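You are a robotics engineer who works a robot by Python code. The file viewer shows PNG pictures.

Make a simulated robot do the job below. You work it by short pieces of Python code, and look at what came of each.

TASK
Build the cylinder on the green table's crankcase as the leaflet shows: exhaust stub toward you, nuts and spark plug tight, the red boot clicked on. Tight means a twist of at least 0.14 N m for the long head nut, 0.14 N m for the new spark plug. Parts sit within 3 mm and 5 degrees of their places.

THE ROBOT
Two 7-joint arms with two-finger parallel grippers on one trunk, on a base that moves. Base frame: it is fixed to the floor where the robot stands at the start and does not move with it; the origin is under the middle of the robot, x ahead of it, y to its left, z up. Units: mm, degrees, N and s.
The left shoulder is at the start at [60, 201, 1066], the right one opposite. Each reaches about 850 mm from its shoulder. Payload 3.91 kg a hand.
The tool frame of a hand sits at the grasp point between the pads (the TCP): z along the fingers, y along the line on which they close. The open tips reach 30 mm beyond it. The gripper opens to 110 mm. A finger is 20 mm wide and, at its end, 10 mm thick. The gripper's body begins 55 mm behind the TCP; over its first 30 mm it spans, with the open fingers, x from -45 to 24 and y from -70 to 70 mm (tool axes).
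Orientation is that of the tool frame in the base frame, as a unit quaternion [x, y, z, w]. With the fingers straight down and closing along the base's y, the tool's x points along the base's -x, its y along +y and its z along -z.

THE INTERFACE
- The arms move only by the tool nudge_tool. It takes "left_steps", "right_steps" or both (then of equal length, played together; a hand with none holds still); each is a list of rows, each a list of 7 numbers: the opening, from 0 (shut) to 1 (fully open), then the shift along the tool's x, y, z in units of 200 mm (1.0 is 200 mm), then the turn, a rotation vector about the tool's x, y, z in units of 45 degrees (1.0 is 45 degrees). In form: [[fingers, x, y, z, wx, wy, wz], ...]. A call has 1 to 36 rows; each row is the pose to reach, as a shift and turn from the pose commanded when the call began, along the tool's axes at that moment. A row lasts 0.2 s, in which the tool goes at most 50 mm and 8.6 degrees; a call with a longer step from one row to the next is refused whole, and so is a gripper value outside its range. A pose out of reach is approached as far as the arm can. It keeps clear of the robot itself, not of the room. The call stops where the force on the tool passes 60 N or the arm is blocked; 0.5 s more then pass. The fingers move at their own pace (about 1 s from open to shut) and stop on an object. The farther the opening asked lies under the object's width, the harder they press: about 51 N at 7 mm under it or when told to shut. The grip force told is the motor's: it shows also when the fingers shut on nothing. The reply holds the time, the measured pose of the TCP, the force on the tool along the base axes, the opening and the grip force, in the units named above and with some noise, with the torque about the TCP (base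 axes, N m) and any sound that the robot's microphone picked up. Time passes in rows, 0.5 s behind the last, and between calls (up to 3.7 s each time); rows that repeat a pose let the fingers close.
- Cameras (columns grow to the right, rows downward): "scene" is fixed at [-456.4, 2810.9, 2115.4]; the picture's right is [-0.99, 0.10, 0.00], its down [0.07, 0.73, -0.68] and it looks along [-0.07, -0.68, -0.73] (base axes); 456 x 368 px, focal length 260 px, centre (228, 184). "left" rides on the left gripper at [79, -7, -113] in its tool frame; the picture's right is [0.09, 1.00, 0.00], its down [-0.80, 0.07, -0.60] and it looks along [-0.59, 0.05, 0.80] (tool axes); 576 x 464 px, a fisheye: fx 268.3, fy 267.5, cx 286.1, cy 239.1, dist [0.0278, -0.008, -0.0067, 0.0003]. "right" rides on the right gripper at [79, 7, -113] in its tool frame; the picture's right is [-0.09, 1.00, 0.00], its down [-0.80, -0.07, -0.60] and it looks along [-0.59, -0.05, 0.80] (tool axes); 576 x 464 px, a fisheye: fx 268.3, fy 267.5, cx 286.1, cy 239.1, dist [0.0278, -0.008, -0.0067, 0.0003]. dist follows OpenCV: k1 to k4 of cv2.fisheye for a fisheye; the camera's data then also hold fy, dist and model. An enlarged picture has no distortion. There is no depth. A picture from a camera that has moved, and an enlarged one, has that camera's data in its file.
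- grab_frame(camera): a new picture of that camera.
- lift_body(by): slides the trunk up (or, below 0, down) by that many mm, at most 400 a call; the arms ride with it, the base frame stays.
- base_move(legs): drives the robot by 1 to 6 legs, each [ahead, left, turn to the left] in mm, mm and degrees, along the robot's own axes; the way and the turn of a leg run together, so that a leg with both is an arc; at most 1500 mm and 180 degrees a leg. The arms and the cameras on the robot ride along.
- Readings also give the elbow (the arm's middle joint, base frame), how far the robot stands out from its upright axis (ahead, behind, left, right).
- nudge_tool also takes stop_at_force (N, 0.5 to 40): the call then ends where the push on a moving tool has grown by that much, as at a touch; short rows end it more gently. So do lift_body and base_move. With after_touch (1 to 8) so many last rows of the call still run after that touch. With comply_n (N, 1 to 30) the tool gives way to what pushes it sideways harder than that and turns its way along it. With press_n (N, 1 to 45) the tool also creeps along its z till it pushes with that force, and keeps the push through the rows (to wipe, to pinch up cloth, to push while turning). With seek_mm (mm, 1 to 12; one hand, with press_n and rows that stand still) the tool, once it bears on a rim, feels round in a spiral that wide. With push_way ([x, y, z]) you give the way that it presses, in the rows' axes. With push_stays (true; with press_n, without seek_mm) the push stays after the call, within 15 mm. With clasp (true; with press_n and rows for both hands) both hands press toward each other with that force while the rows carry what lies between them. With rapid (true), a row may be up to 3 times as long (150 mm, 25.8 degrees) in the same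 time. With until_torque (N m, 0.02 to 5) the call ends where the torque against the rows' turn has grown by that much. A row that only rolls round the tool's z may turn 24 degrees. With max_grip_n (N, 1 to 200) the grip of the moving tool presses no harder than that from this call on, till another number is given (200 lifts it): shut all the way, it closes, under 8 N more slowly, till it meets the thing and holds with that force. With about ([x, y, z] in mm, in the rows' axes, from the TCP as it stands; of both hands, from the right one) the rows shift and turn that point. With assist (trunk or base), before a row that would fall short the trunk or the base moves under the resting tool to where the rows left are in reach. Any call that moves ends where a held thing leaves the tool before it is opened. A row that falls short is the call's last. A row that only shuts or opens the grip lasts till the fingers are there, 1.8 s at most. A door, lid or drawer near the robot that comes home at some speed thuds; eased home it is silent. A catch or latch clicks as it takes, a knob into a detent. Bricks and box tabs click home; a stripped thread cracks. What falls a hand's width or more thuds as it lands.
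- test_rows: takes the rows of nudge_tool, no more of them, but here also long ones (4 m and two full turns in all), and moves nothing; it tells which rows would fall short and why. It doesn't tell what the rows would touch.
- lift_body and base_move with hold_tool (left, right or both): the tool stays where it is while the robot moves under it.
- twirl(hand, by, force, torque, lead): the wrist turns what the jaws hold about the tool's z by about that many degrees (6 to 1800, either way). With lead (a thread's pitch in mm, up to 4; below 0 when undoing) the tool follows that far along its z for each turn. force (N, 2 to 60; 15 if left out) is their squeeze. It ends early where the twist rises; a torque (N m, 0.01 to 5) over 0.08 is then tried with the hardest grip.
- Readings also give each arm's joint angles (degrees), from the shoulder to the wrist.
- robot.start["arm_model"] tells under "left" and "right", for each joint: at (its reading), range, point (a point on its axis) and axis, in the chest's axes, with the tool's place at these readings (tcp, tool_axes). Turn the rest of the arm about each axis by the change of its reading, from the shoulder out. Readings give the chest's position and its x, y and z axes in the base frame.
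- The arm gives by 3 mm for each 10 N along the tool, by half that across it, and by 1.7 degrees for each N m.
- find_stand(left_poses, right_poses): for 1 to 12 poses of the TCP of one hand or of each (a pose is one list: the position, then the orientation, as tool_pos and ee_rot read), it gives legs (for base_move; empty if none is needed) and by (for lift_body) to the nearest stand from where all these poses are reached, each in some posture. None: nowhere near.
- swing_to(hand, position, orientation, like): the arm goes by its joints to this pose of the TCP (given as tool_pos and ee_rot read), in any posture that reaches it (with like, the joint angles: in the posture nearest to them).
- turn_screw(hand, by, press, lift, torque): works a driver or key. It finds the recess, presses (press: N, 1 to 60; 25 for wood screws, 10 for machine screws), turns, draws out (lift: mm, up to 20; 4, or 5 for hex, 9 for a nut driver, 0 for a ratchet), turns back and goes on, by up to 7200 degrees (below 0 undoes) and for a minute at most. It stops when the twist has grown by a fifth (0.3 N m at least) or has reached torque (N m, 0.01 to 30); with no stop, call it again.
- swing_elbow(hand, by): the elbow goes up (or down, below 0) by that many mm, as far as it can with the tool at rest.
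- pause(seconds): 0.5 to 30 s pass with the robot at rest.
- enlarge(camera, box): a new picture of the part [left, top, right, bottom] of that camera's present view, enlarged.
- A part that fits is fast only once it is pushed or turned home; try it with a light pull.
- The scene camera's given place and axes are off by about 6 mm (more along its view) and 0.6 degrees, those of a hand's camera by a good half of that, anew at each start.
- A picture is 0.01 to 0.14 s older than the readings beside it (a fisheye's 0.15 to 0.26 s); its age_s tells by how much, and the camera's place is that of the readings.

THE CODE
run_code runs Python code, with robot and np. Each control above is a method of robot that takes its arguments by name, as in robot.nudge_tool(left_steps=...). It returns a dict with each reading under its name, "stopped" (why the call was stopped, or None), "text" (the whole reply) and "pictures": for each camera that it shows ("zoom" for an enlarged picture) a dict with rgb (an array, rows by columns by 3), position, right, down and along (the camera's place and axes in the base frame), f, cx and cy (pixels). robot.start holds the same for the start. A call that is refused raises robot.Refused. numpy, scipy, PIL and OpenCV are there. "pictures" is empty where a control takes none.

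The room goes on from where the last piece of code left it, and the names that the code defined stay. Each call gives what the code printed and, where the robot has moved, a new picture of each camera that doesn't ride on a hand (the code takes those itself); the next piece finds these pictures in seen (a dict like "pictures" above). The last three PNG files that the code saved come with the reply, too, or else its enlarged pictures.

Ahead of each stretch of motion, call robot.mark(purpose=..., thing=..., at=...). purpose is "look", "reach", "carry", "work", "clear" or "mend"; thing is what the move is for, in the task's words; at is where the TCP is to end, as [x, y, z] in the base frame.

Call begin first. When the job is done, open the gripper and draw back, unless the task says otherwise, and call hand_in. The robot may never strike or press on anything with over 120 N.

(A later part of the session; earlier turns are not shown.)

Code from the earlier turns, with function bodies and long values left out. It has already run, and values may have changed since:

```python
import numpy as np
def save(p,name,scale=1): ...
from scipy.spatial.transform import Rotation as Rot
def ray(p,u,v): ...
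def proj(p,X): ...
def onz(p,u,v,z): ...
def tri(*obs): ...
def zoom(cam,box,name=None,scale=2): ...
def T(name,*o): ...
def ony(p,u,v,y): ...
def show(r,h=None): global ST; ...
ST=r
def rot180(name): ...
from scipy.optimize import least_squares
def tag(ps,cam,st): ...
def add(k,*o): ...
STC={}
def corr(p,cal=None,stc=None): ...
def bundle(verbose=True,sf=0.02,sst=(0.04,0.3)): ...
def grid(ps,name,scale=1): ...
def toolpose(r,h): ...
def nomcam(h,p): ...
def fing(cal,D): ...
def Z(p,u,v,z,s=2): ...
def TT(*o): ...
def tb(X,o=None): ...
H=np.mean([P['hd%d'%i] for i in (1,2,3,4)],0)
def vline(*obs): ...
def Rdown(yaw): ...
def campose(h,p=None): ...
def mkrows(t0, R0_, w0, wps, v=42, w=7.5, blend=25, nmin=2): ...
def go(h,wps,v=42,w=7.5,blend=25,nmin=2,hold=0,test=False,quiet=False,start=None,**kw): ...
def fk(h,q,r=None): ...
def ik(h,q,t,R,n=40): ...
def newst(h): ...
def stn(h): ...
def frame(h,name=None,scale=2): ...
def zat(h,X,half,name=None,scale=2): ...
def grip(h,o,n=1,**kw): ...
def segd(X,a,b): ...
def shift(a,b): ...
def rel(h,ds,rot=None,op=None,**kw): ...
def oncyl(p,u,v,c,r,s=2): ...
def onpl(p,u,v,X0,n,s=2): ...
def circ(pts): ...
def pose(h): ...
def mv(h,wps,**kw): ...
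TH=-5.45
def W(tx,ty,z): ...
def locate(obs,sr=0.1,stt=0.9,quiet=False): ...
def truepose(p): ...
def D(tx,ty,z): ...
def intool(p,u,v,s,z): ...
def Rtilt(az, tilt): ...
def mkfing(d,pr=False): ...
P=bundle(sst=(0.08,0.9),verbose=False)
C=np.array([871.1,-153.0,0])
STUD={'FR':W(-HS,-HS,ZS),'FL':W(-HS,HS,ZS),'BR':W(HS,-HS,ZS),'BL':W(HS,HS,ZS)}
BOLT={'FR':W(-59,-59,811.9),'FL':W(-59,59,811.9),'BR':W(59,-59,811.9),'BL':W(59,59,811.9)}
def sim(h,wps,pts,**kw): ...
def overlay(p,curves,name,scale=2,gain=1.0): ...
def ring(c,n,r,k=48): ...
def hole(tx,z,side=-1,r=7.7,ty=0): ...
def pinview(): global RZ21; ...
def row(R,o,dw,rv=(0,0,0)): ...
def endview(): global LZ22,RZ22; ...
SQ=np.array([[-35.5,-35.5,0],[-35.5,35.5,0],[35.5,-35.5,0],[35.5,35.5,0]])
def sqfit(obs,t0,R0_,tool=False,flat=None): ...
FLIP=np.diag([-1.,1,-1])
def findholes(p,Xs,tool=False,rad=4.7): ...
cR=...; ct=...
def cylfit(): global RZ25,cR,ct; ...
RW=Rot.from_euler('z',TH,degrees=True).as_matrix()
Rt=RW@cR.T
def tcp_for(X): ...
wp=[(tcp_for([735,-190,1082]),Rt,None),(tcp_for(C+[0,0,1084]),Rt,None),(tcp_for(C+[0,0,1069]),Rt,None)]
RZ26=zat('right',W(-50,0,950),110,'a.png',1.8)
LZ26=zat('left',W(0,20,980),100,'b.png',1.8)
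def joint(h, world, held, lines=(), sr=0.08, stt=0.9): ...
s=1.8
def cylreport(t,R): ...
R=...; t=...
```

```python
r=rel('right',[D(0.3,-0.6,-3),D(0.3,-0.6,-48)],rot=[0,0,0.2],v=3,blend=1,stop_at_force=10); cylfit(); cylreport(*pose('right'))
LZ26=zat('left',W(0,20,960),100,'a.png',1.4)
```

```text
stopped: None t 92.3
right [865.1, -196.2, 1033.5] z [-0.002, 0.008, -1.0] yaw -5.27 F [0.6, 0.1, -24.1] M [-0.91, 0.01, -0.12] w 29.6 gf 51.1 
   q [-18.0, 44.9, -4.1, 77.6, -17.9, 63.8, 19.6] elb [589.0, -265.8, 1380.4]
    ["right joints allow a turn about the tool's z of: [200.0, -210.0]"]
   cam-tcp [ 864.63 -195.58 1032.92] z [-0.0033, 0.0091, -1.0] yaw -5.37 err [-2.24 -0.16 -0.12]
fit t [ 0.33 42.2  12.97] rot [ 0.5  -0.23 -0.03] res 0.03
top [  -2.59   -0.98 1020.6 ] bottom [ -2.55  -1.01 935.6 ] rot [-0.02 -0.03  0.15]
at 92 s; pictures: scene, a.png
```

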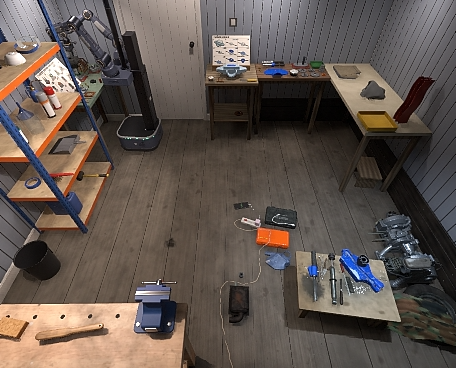

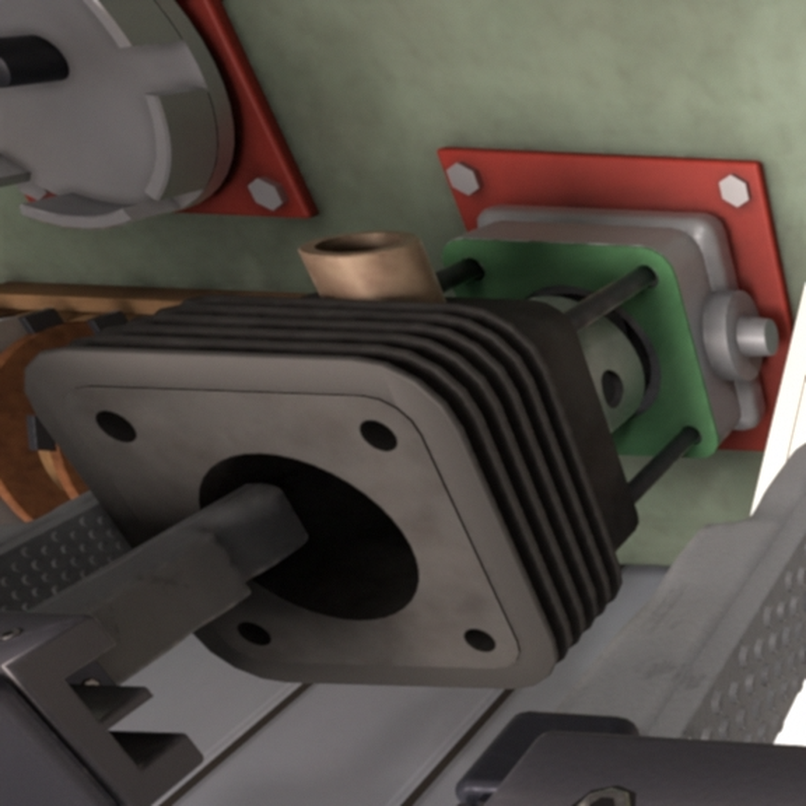

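```python
s=1.4
t,R=joint('right',[(LZ26,463,179,s,BOLT['FR']),(LZ26,734,191,s,BOLT['FL'])],[(LZ26,*uv,s,ct+cR@X) for uv,X in zip([(117,426),(379,436),(254,633),(480,640)],SQ)],[(LZ26,585,312,s,STUD['FL'])]); cylreport(t,R)
e=tb(t+R@ct)[:2]; e=np.clip(e,-0.7,0.7)
r=rel('right',[D(-e[0],-e[1],-4),D(-e[0],-e[1],-78)],v=2.6,blend=1,stop_at_force=12); cylfit(); cylreport(*pose('right'))
LZ26=zat('left',W(0,20,930),100,'a.png',1.4)
```

```text
joint [ 0.03  0.05 -0.06 -0.95  0.89 -0.2   0.   -0.03 -0.    1.72 -0.24  0.42] res [-0.5 -0.7  0.2  0.  -0.4 -0.3  0.4 -0.4  0.1 -0.  -0.1  0.3  1. ]
top [  -1.04   -0.76 1020.78] bottom [ -1.01  -0.75 935.78] rot [ 0.01 -0.02  0.11]
stopped: None t 99.1
right [867.6, -195.5, 959.5] z [-0.003, 0.012, -1.0] yaw -5.05 F [-1.4, -0.7, -14.7] M [-0.74, 0.19, 0.06] w 29.6 gf 51.1 
   q [-15.7, 51.8, -5.0, 80.0, -18.5, 54.2, 19.7] elb [618.7, -262.9, 1346.5]
    ["right joints allow a turn about the tool's z of: [200.0, -220.0]"]
   cam-tcp [ 868.45 -196.81  959.26] z [-0.0035, 0.0124, -0.9999] yaw -5.22 err [ 3.05 -1.86  4.35]
fit t [ 1.07 41.33  9.64] rot [-1.03 -1.31 -0.27] res 1.37
top [ -0.28  -1.82 950.24] bottom [  1.26   0.75 865.29] rot [ 1.72 -1.05  0.55]
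at 99 s; pictures: scene, a.png
```

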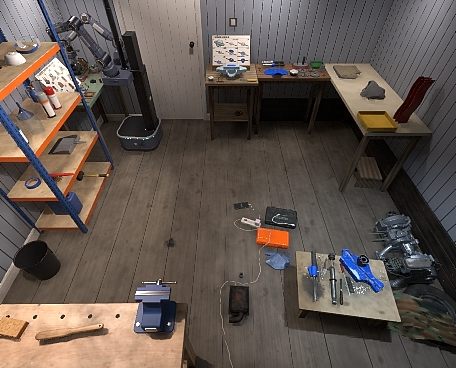

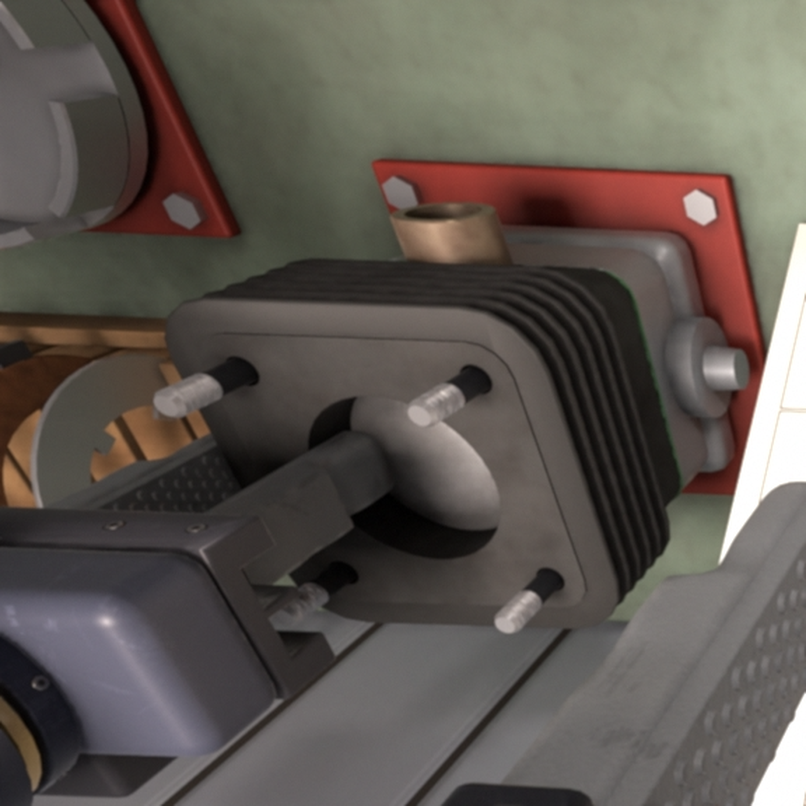

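```python
robot.mark(purpose='clear',thing='cylinder',at=[720,-370,1100])
r=grip('right',40,n=2)
t,R=pose('right')
r=mv('right',[(t+[0,0,70],R,40),([720,-370,1100],Rdown(-5),30)],blend=18)
OG=np.mean([P['or%d'%i] for i in (1,2,3,4)],0); print(OG)
robot.mark(purpose='reach',thing='orange gasket',at=[668.3,222.5,835.5])
r=mv('left',[(OG+[10,-8,130],Rdown(-90),106),(OG+[0,0,52],Rdown(-95.4),106)],blend=25)
LZ27=zat('left',OG,62,'a.png',1.6); RZ27=zat('right',W(0,0,920),95,'b.png',1.6)
```

```text
stopped: None t 101.0
right [868.1, -196.4, 960.7] z [-0.001, 0.014, -1.0] yaw -5.27 F [1.6, -0.5, 1.5] M [0.03, -0.04, -0.04] w 40.5 gf 0.0 
   q [-15.6, 51.8, -5.0, 79.6, -18.4, 54.4, 19.6] elb [616.8, -264.1, 1349.2]
    ["right joints allow a turn about the tool's z of: [200.0, -210.0]"]
stopped: None t 103.3
right [716.9, -366.4, 1095.6] z [0.004, -0.0, -1.0] yaw -5.04 F [-0.1, 0.1, 0.1] M [-0.03, -0.01, 0.03] w 30.4 gf 0.1 
   q [-4.1, 14.7, -9.4, 100.8, -19.6, 63.9, -1.0] elb [434.2, -334.0, 1435.0]
    ["right joints allow a turn about the tool's z of: [180.0, -180.0]"]
   cam-tcp [ 717.9  -366.47 1095.43] z [0.0031, 0.0008, -1.0] yaw -5.19 err [-2.1   3.53 -4.57]
[668.3  222.52 810.17]
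stopped: None t 106.8
left [667.6, 223.0, 861.7] z [0.001, -0.004, -1.0] yaw -95.59 F [-0.6, 0.6, -0.4] M [-0.01, -0.01, 0.01] w 105.9 gf 0.0 
   q [1.2, 37.0, -25.1, 136.3, -59.7, 4.2, -47.5] elb [648.9, 240.9, 1379.6]
    ["left joints allow a turn about the tool's z of: [150.0, -360.0]"]
   cam-tcp [667.13 221.13 863.06] z [-0.0012, -0.0033, -1.0] yaw -95.60 err [-1.16 -1.39  0.89]
at 107 s; pictures: scene, a.png, b.png
```

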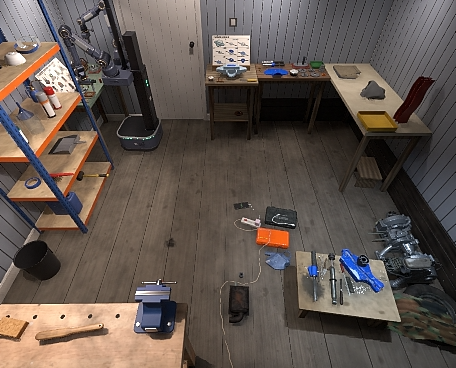

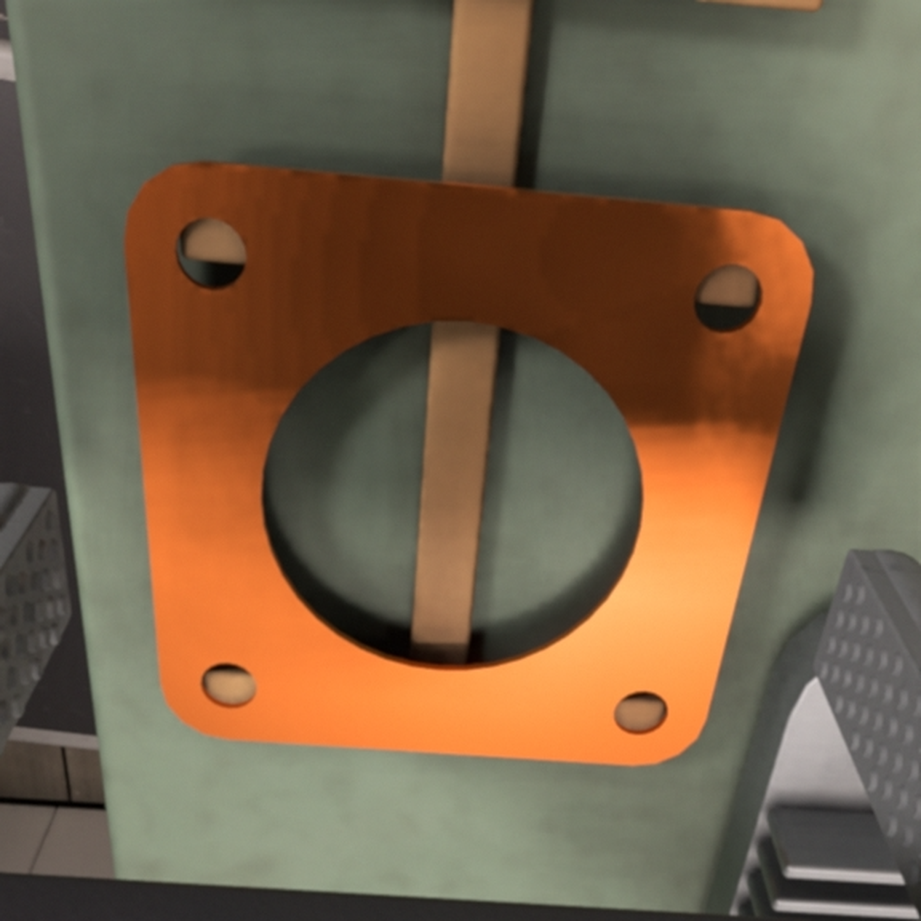

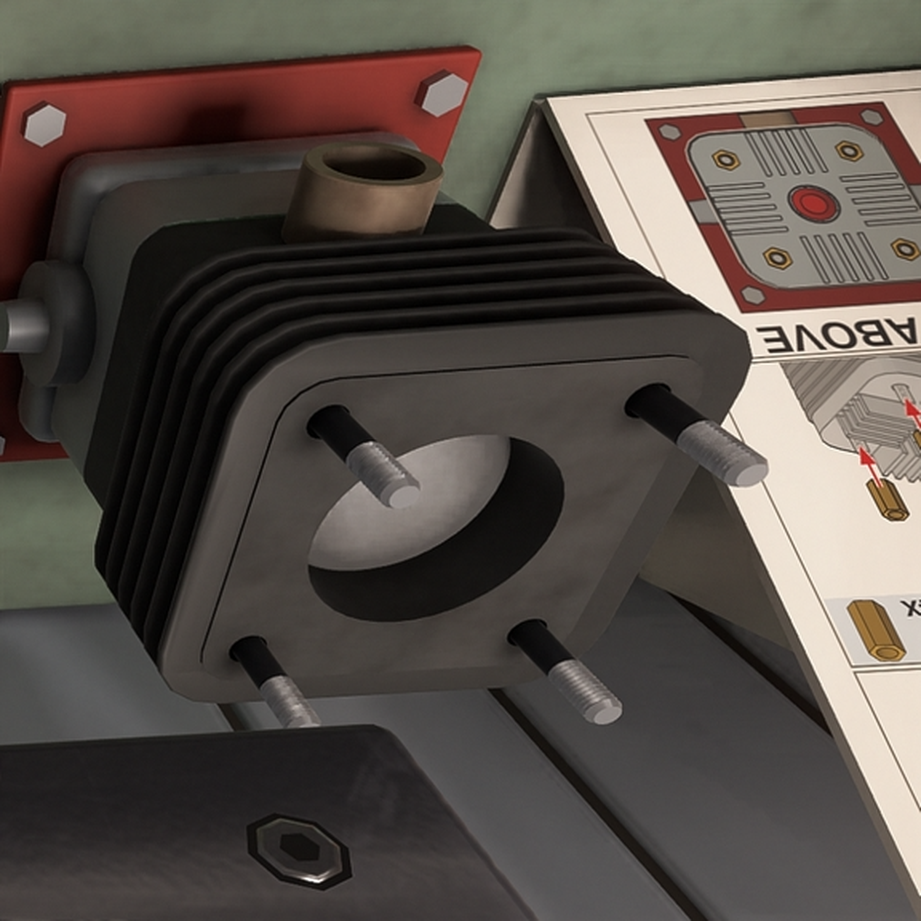

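```python
s=1.6
gt,gR=sqfit([(LZ27,s,[(211,254),(728,298),(229,685),(641,712)])],np.array([0,0,52.]),FLIP,tool=True)
t,R=pose('left'); dw=R@gt+[0,0,25.6]; print(dw)
print(ik('left',ST['left_joint angles'],t+dw,R)[0])
r=rel('left',[dw*[1,1,0.4],dw],op=102,v=10,blend=4)
LZ28=zat('left',OG,62,'a.png',1.6)
```

```text
fit t [ 0.16 -0.3  51.38] rot [ 0.13 -0.01 -0.04] res 0.04
[ -0.3    0.01 -25.78]
[ -4.09  46.49 -33.03 134.64 -58.28  -5.34 -46.27]
stopped: None t 108.1
left [668.5, 222.1, 837.2] z [-0.003, -0.006, -1.0] yaw -95.68 F [-0.1, -0.3, 0.2] M [-0.02, 0.01, -0.03] w 102.6 gf 0.1 
   q [-3.8, 45.9, -32.6, 134.7, -58.6, -4.7, -46.2] elb [683.4, 207.3, 1353.2]
    ["left joints allow a turn about the tool's z of: [160.0, -360.0]"]
   cam-tcp [668.05 220.74 836.7 ] z [-0.0009, -0.005, -1.0] yaw -95.53 err [ 1.22 -0.4  -0.58]
at 108 s; pictures: scene, a.png
```

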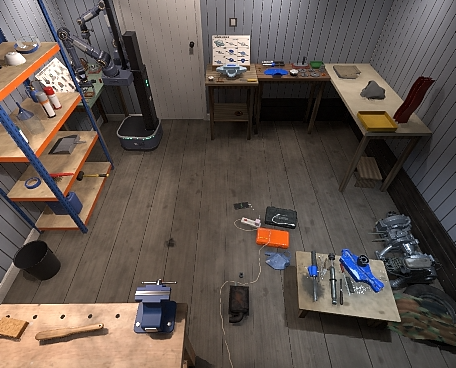

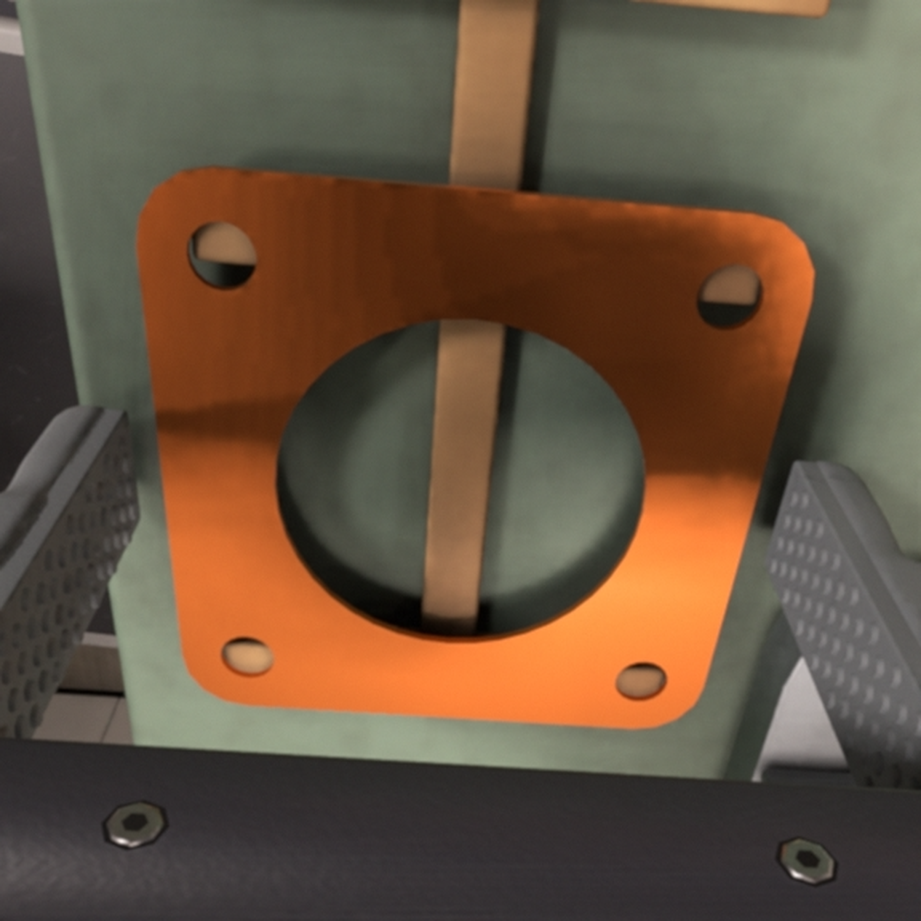

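```python
gt,gR=sqfit([(LZ28,s,[(222,256),(730,297),(248,656),(641,680)])],np.array([0,0,26.]),FLIP,tool=True)
assert gt[2]<27.6
r=grip('left',80,max_grip_n=16)
assert 91<r['left_grip_width']<95
t,R=pose('left'); Rt=Rdown(-90+TH); g0=np.array([gt[0],0,gt[2]])
robot.mark(purpose='carry',thing='orange gasket',at=[871,-153,975])
r=mv('left',[(t+[0,0,55],None,None),(C+[-75,130,1005]-Rt@g0,Rt,None),(C+[0,0,1005]-Rt@g0,Rt,None),(C+[0,0,983]-Rt@g0,Rt,None)],blend=20)
LZ29=zat('left',C+[0,0,980],62,'a.png',1.6); RZ29=zat('right',C+[0,0,978],62,'b.png',1.6)
```

```text
fit t [ 0.15 -0.26 27.22] rot [-0.11  0.18 -0.24] res 0.11
stopped: None t 109.3
left [668.5, 221.3, 836.9] z [0.004, -0.004, -1.0] yaw -95.59 F [0.2, 1.0, -0.9] M [-0.02, 0.02, 0.0] w 93.7 gf 12.6 
   q [-4.4, 46.0, -33.3, 135.0, -58.4, -5.4, -46.3] elb [682.5, 202.5, 1354.8]
    ["left joints allow a turn about the tool's z of: [160.0, -360.0]"]
stopped: None t 113.4
left [871.1, -153.1, 1008.5] z [-0.0, -0.003, -1.0] yaw -95.59 F [-0.7, 0.9, -0.3] M [0.0, -0.01, -0.02] w 93.6 gf 12.3 
   q [-24.1, 60.7, 10.2, 63.2, -28.2, 69.5, -43.1] elb [692.7, 80.1, 1326.2]
    ["left joints allow a turn about the tool's z of: [140.0, -250.0]"]
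   cam-tcp [ 869.77 -153.37 1008.97] z [0.0005, 0.0029, -1.0] yaw -95.64 err [-1.31 -0.21 -1.25]
at 113 s; pictures: scene, a.png, b.png
```

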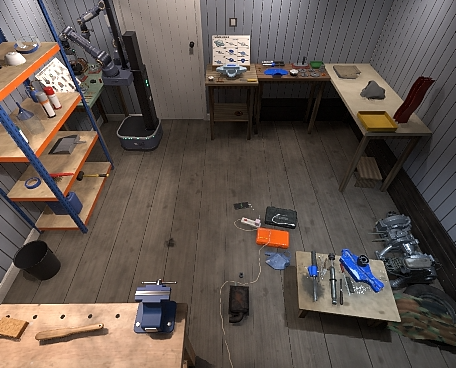

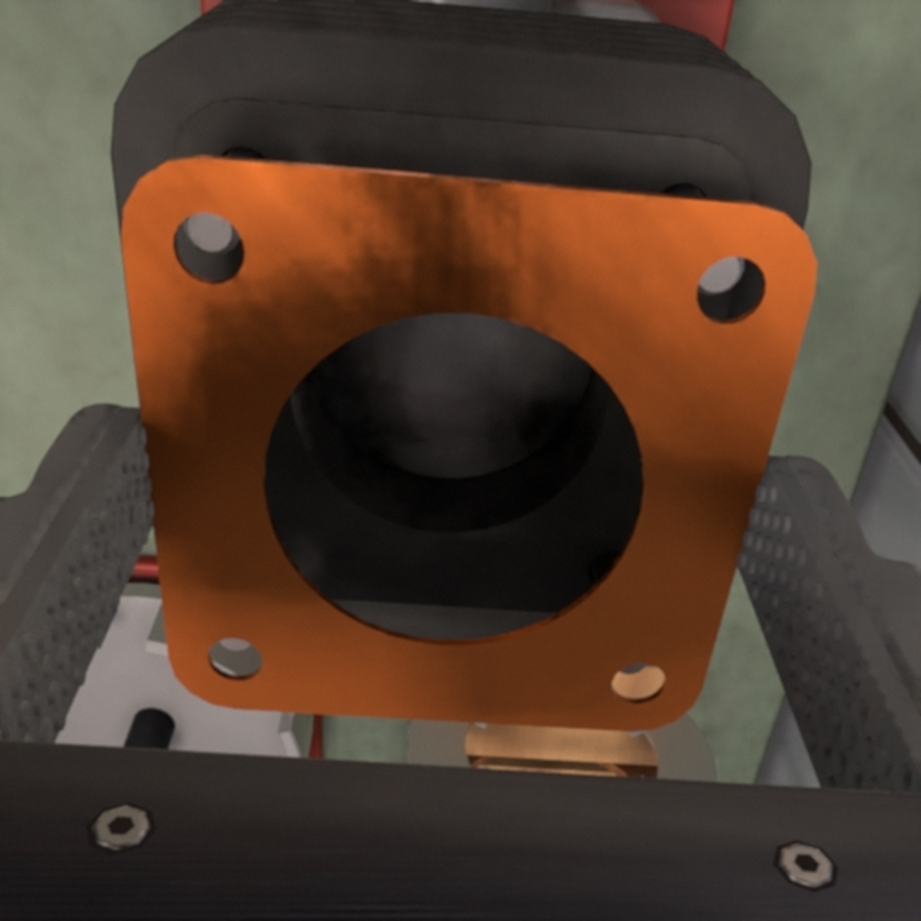

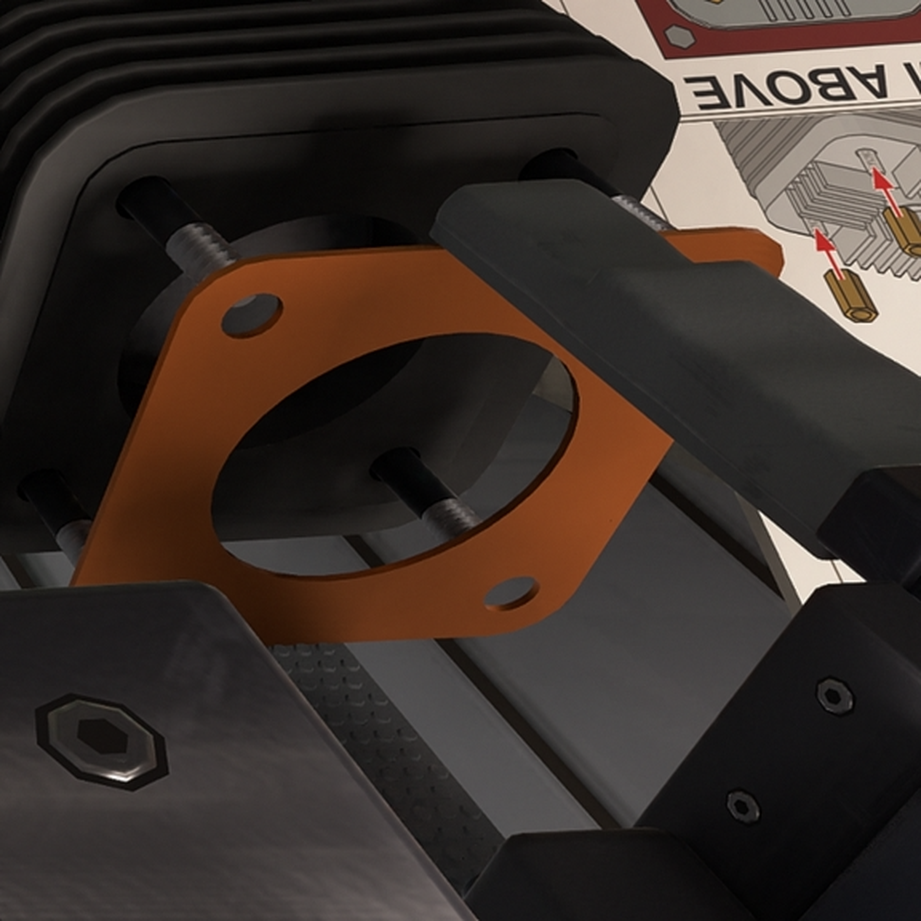

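```python
s=1.6
gt,gR=sqfit([(LZ29,s,[(209,247),(731,289),(236,658),(638,682)])],np.array([0,0,27.]),FLIP,tool=True)
t,R=joint('left',[(LZ29,209,232,s,STUD['FL']),(LZ29,723,274,s,STUD['BL']),(LZ29,233,638,s,STUD['FR']),(LZ29,633,661,s,STUD['BR']),(RZ29,239,291,s,STUD['FR'])],
   [(RZ29,252,315,s,gt+gR@SQ[2]),(RZ29,511,595,s,gt+gR@SQ[1])],[(RZ29,451,521,s,STUD['BL'])])
e=tb(t+R@gt); rv=np.degrees(Rot.from_matrix(R@gR@Rot.from_euler('z',90-TH,degrees=True).as_matrix()).as_rotvec()); print(e,rv)
if np.hypot(*e[:2])<2:
    r=rel('left',[D(-e[0],-e[1],-2),D(-e[0],-e[1],-14)],rot=[0,0,-rv[2]*0.7],v=2.5,blend=0.5,stop_at_force=3)
    LZ29=zat('left',C+[0,0,970],62); RZ29=zat('right',C+[0,0,968],62); grid([LZ29,RZ29],'a.png',1.3)
```

```text
fit t [ 0.7  -0.11 26.21] rot [ 0.08  0.17 -0.18] res 0.4
joint [-0.04 -0.04  0.04  1.88 -0.85 -2.46 -0.06  0.07  0.04  0.09  0.71 -1.09] res [ 2.1 -1.  -4.3 -1.4  2.7  0.  -1.8  1.4  0.6  2.  -0.2 -1.   0.3 -1.9
 -1.4]
[  0.74  -0.47 980.37] [ 0.3  -0.01  0.04]
stopped: None t 115.4
left [870.4, -152.6, 995.0] z [-0.0, -0.003, -1.0] yaw -95.59 F [-0.4, -1.1, -0.5] M [-0.02, 0.0, 0.01] w 93.6 gf 12.6 
   q [-23.7, 61.5, 9.9, 64.3, -28.5, 67.6, -42.8] elb [692.8, 78.6, 1319.6]
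    ["left joints allow a turn about the tool's z of: [140.0, -250.0]"]
   cam-tcp [ 871.   -154.12  996.14] z [0.0016, 0.0007, -1.0] yaw -95.56 err [ 1.92 -1.29  1.17]
at 115 s; pictures: scene, a.png
```

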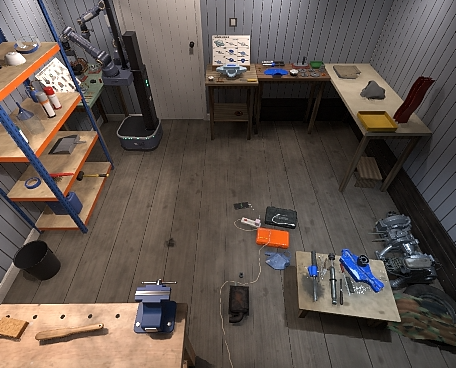

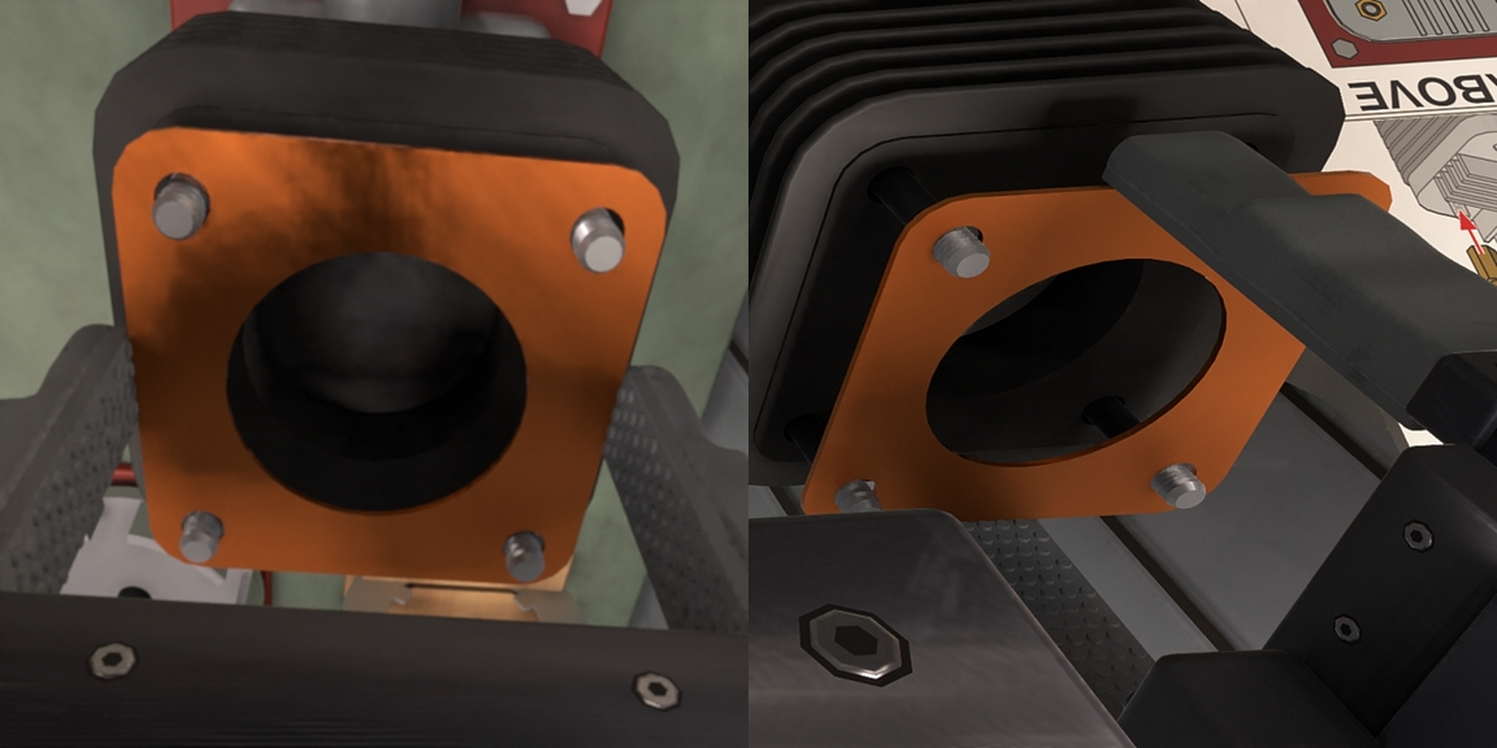

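```python
r=rel('left',[D(0,0,-22.5)],v=3.2,blend=0.5,stop_at_force=4)
t,R=pose('left'); assert t[2]<979
robot.mark(purpose='clear',thing='orange gasket',at=[871,-153,1030])
r=grip('left',103)
H=np.mean([P['hd%d'%i] for i in (1,2,3,4)],0); print(H)
t,R=pose('left')
robot.mark(purpose='reach',thing='cylinder head',at=[776.2,142.7,847])
r=mv('left',[(t+[0,0,58],R,110),(t+[-45,90,58],R,110),(H+[0,0,130],Rdown(-95.55),110),(H+[0,0,53],None,110)],blend=18)
LZ30=zat('left',H+[0,0,10],68,'a.png',2); RZ30=zat('right',C+[0,0,950],70,'b.png',1.2)
```

```text
stopped: stopped in row 7 (left hand): the force on the tool changed by as much as was asked; the commanded pose now lies on the row's line, as far along as the tool got t 117.3
left [871.9, -152.8, 985.0] z [0.001, -0.004, -1.0] yaw -95.59 F [0.1, -1.4, -0.2] M [0.0, -0.03, 0.02] w 93.6 gf 12.6 
   q [-23.4, 62.2, 9.7, 64.7, -28.7, 66.2, -42.7] elb [696.1, 76.1, 1318.2]
    ["left joints allow a turn about the tool's z of: [140.0, -250.0]", "stopped in row 7 (left hand): the force on the tool changed by as much as was asked; the commanded pose now lies on the row's line, as far along as the tool got"]
   cam-tcp [ 870.2 -152.8  984.3] z [0.0022, -0.0, -1.0] yaw -95.61 err [-0.8   1.32 10.66]
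Traceback (most recent call last):
  File "code68", line 3, in <module>
    t,R=pose('left'); assert t[2]<979
                             ^^^^^^^^
AssertionError
at 117 s; pictures: scene
```

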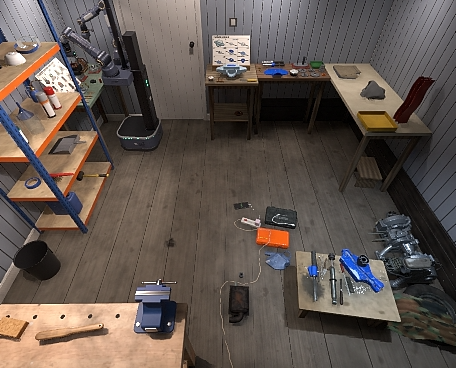

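```python
LZ29=zat('left',C+[0,0,960],62); RZ29=zat('right',C+[0,0,958],62); grid([LZ29,RZ29],'a.png',1.3)
```

```text
at 117 s; pictures: a.png
```

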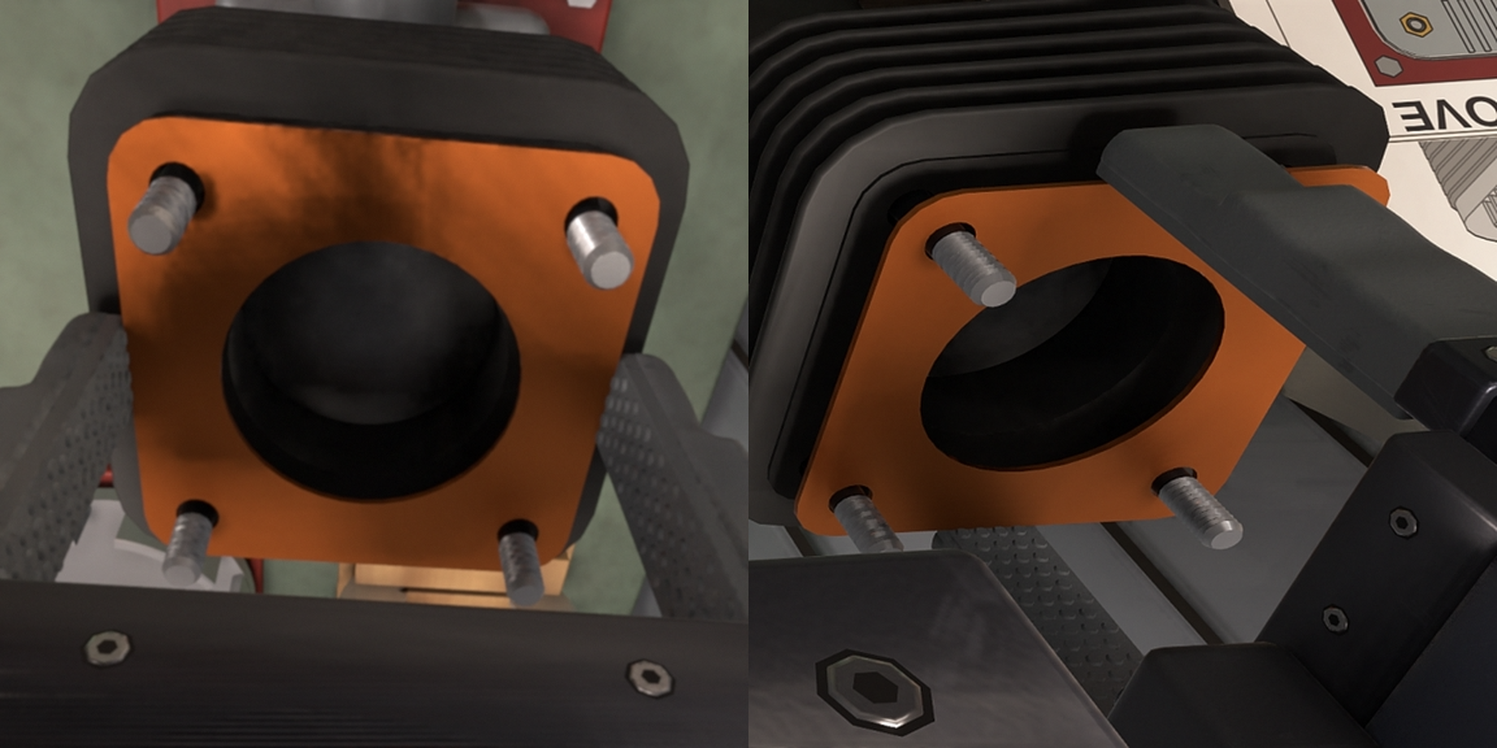

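```python
r=rel('left',[D(0,-0.4,-11.5)],v=2.2,blend=0.5,stop_at_force=6)
t,R=pose('left'); assert t[2]<979
robot.mark(purpose='clear',thing='orange gasket',at=[871,-153,1030])
r=grip('left',103)
H=np.mean([P['hd%d'%i] for i in (1,2,3,4)],0); print(H)
t,R=pose('left')
robot.mark(purpose='reach',thing='cylinder head',at=[776.2,142.7,847])
r=mv('left',[(t+[0,0,58],R,110),(t+[-45,90,58],R,110),(H+[0,0,130],Rdown(-95.55),110),(H+[0,0,53],None,110)],blend=18)
LZ30=zat('left',H+[0,0,10],68,'a.png',2); RZ30=zat('right',C+[0,0,950],70,'b.png',1.2)
```

```text
stopped: stopped in row 8 (left hand): the force on the tool changed by as much as was asked; the commanded pose now lies on the row's line, as far along as the tool got t 119.5
left [870.2, -152.7, 976.6] z [0.001, -0.001, -1.0] yaw -95.59 F [0.6, -0.6, 0.1] M [-0.01, 0.05, 0.01] w 93.6 gf 12.6 
   q [-23.2, 62.9, 9.5, 65.0, -28.8, 65.4, -42.6] elb [699.9, 78.4, 1312.2]
    ["left joints allow a turn about the tool's z of: [140.0, -250.0]", "stopped in row 8 (left hand): the force on the tool changed by as much as was asked; the commanded pose now lies on the row's line, as far along as the tool got"]
   cam-tcp [ 871.12 -152.78  977.3 ] z [0.0014, -0.0025, -1.0] yaw -95.53 err [0.96 0.42 4.5 ]
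stopped: None t 120.3
left [870.2, -152.5, 976.8] z [0.0, 0.0, -1.0] yaw -95.59 F [-0.3, -0.7, -1.0] M [0.02, -0.01, 0.02] w 103.5 gf 0.0 
   q [-23.2, 63.0, 9.5, 64.9, -28.8, 65.5, -42.6] elb [698.4, 76.3, 1310.8]
    ["left joints allow a turn about the tool's z of: [140.0, -250.0]"]
[776.22 142.75 813.98]
stopped: None t 124.3
left [775.4, 142.2, 866.7] z [-0.003, 0.0, -1.0] yaw -95.59 F [-0.3, 0.7, -0.8] M [0.02, -0.01, 0.0] w 110.2 gf 0.0 
   q [2.8, 43.1, -4.2, 115.9, -43.3, 25.3, -51.7] elb [677.4, 238.7, 1355.1]
    ["left joints allow a turn about the tool's z of: [140.0, -320.0]"]
   cam-tcp [774.58 141.94 868.35] z [-0.0008, -0.0006, -1.0] yaw -95.60 err [-1.64 -0.82  1.37]
at 124 s; pictures: scene, a.png, b.png
```

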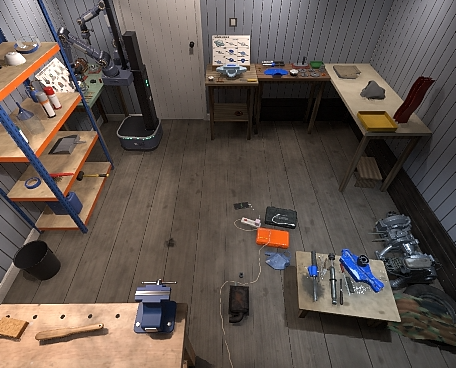

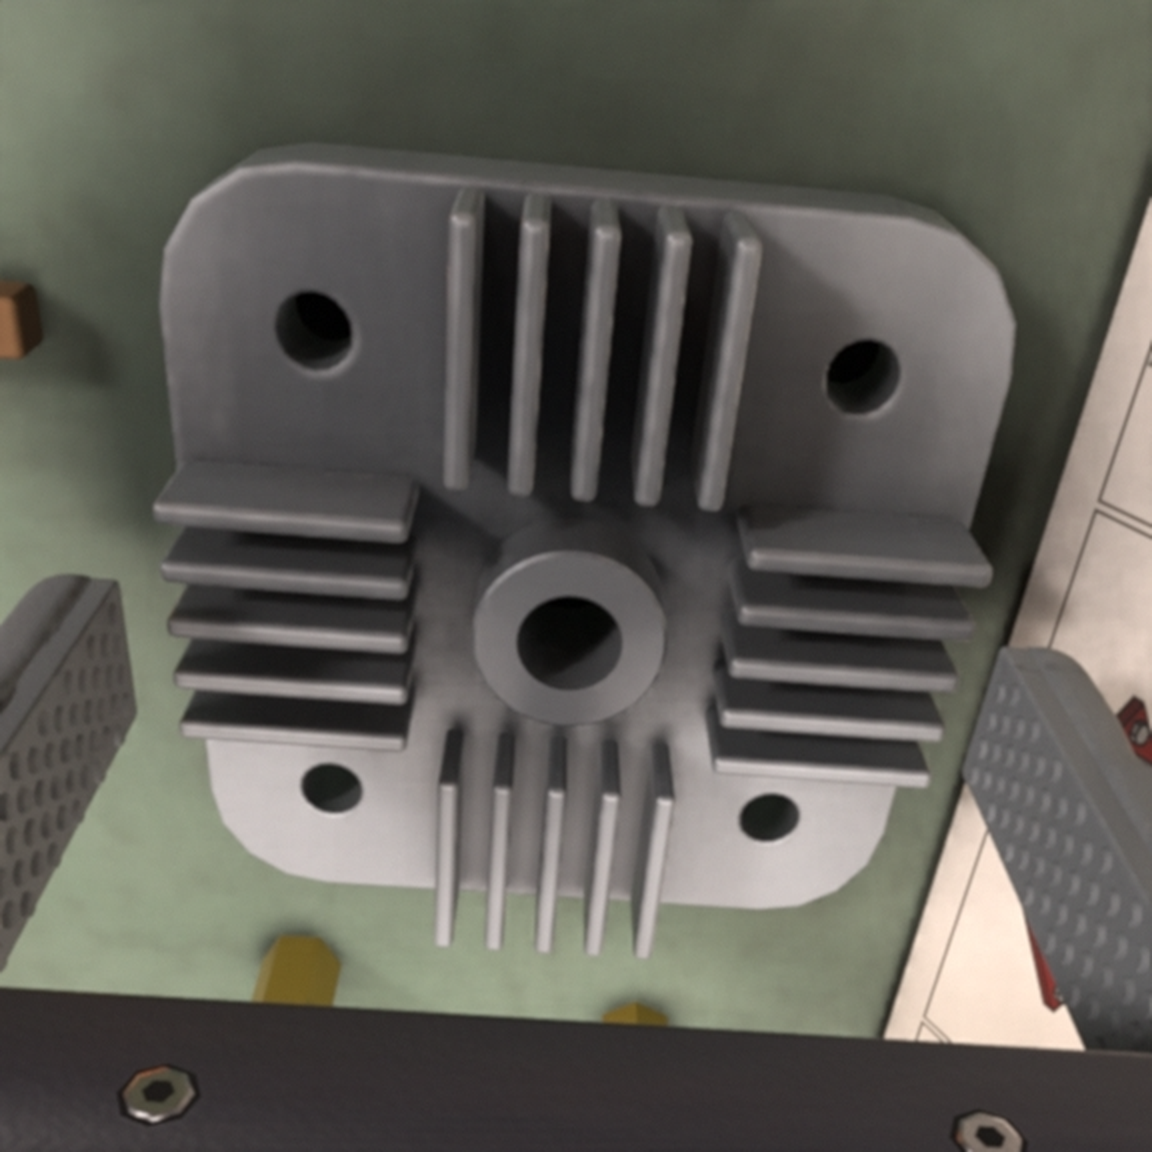

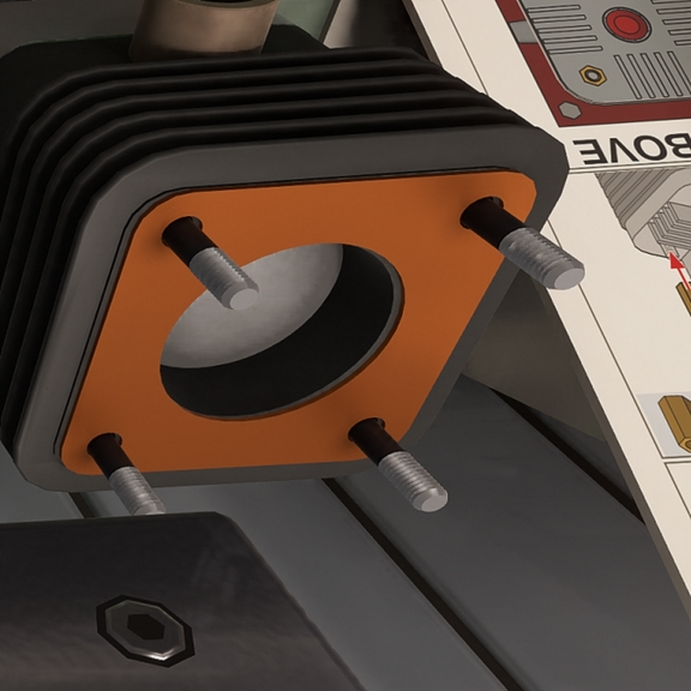

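```python
ht,hR=sqfit([(LZ30,2,[(314,332),(863,377),(331,788),(769,817)])],np.array([0,0,53.]),FLIP,tool=True)
for uv in [(169,628),(955,680),(155,510),(991,575),(181,728),(928,778),(570,643),(517,640),(622,646)]: print(intool(LZ30,*uv,2,ht[2]-15.5),end=' ')
t,R=pose('left'); dw=R@ht+[0,0,32.5]; print(dw)
r=rel('left',[[dw[0],dw[1],-2.5],dw],v=2.5,blend=0.5,stop_at_force=4)
LZ31=zat('left',H+[0,0,10],68,'a.png',1.6)
```

```text
fit t [-0.15  0.91 52.45] rot [ 0.16  0.24 -0.09] res 0.34
[ -0.4  -52.7   36.95] [ 0.5  54.05 36.95] [ 16.16 -52.72  36.95] [16.25 54.67 36.95] [-16.11 -52.66  36.95] [-15.79  54.37  36.95] [ 1.8   0.81 36.95] [ 1.66 -6.33 36.95] [ 1.93  7.84 36.95] [  0.81  -0.26 -19.95]
stopped: None t 126.8
left [776.8, 142.9, 846.7] z [-0.003, 0.0, -1.0] yaw -95.59 F [0.6, -0.6, 0.3] M [0.0, 0.0, 0.02] w 110.2 gf 0.0 
   q [2.5, 46.6, -6.0, 114.9, -44.8, 22.3, -50.3] elb [691.4, 228.7, 1338.8]
    ["left joints allow a turn about the tool's z of: [140.0, -320.0]"]
   cam-tcp [776.01 143.08 845.83] z [-0.0024, 0.0034, -1.0] yaw -95.52 err [ 0.63  1.41 -2.56]
at 127 s; pictures: scene, a.png
```

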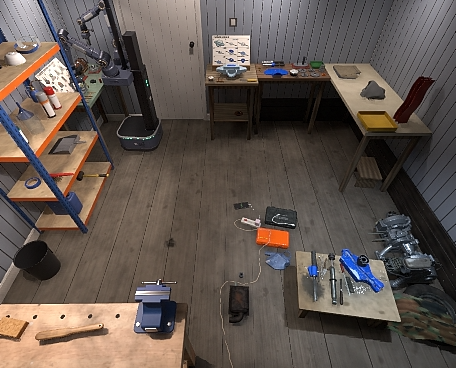

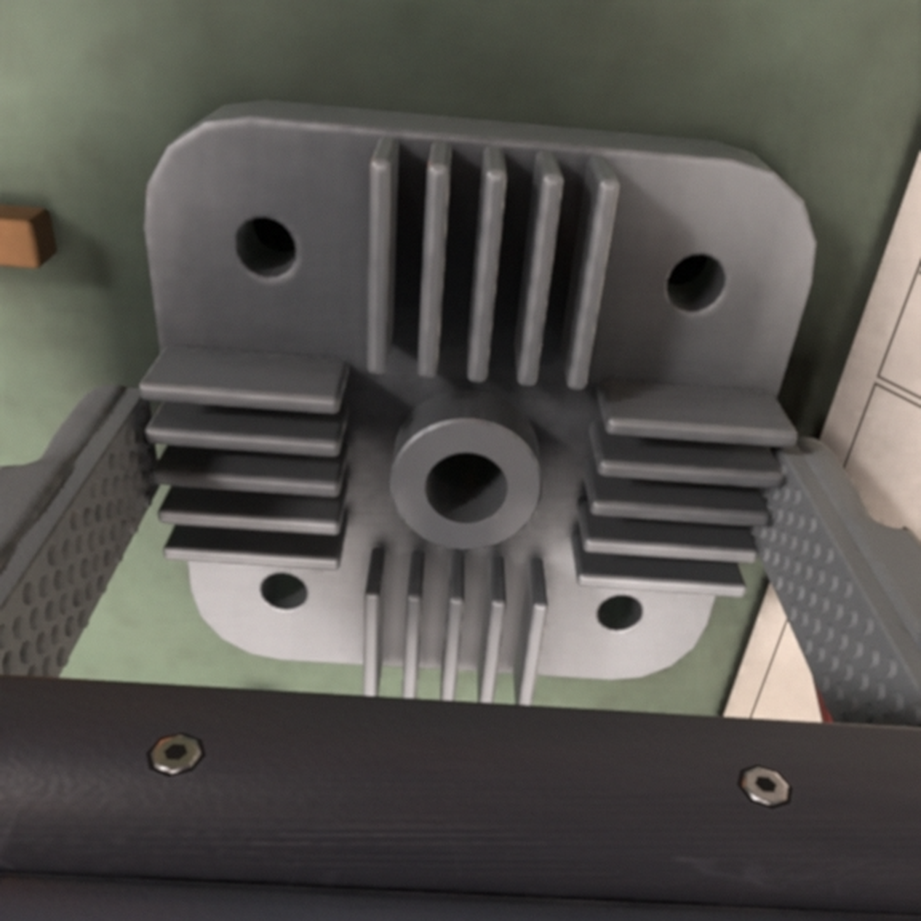

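```python
r=grip('left',90,max_grip_n=45)
assert 104<r['left_grip_width']<108.5
LZ31=zat('left',H+[0,0,10],68); uv=findholes(LZ31,np.array([0,0,32.5])+SQ@FLIP.T,tool=True); print(uv)
ht,hR=sqfit([(LZ31,1,uv)],np.array([0,0,33.]),FLIP,tool=True,flat=0.2)
t,R=pose('left'); Rt=Rdown(-90+TH)
robot.mark(purpose='carry',thing='cylinder head',at=[871,-153,994])
r=mv('left',[(t+[-3,0,60],None,None),(C+[-80,125,1018]-Rt@ht,Rt,None),(C+[0,0,1018]-Rt@ht,Rt,None),(C+[0,0,996]-Rt@ht,Rt,None)],v=30,blend=20)
LZ32=zat('left',C+[0,5,1000],80,'a.png',1.8); RZ32=zat('right',C+[0,0,975],70,'b.png',1.8)
```

```text
stopped: None t 127.8
left [776.6, 142.7, 847.1] z [-0.003, 0.0, -1.0] yaw -95.43 F [-0.1, 0.7, 1.0] M [-0.19, -0.2, 0.05] w 107.6 gf 45.7 
   q [2.5, 46.6, -5.9, 114.9, -44.7, 22.5, -50.3] elb [691.4, 228.7, 1338.8]
    ["left joints allow a turn about the tool's z of: [140.0, -320.0]"]
[(np.float64(161.57676130389063), np.float64(154.78916929547844)), (np.float64(429.01745635910225), np.float64(177.1770573566085)), (np.float64(174.0909090909091), np.float64(370.71487603305786)), (np.float64(383.656652360515), np.float64(384.3690987124464))]
fit t [-0.01 -0.2  32.53] rot [-0.05 -0.1  -0.2 ] res 0.91
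stopped: None t 132.2
left [871.5, -153.6, 1027.1] z [0.001, 0.001, -1.0] yaw -95.59 F [0.4, -0.4, -4.2] M [0.0, 0.03, 0.01] w 107.6 gf 45.4 
   q [-24.7, 59.5, 10.4, 61.7, -27.7, 72.2, -43.6] elb [687.3, 79.8, 1327.3]
    ["left joints allow a turn about the tool's z of: [140.0, -250.0]"]
   cam-tcp [ 872.91 -154.75 1028.18] z [0.0025, 0.004, -1.0] yaw -95.56 err [ 1.61 -1.74 -0.35]
at 132 s; pictures: scene, a.png, b.png
```

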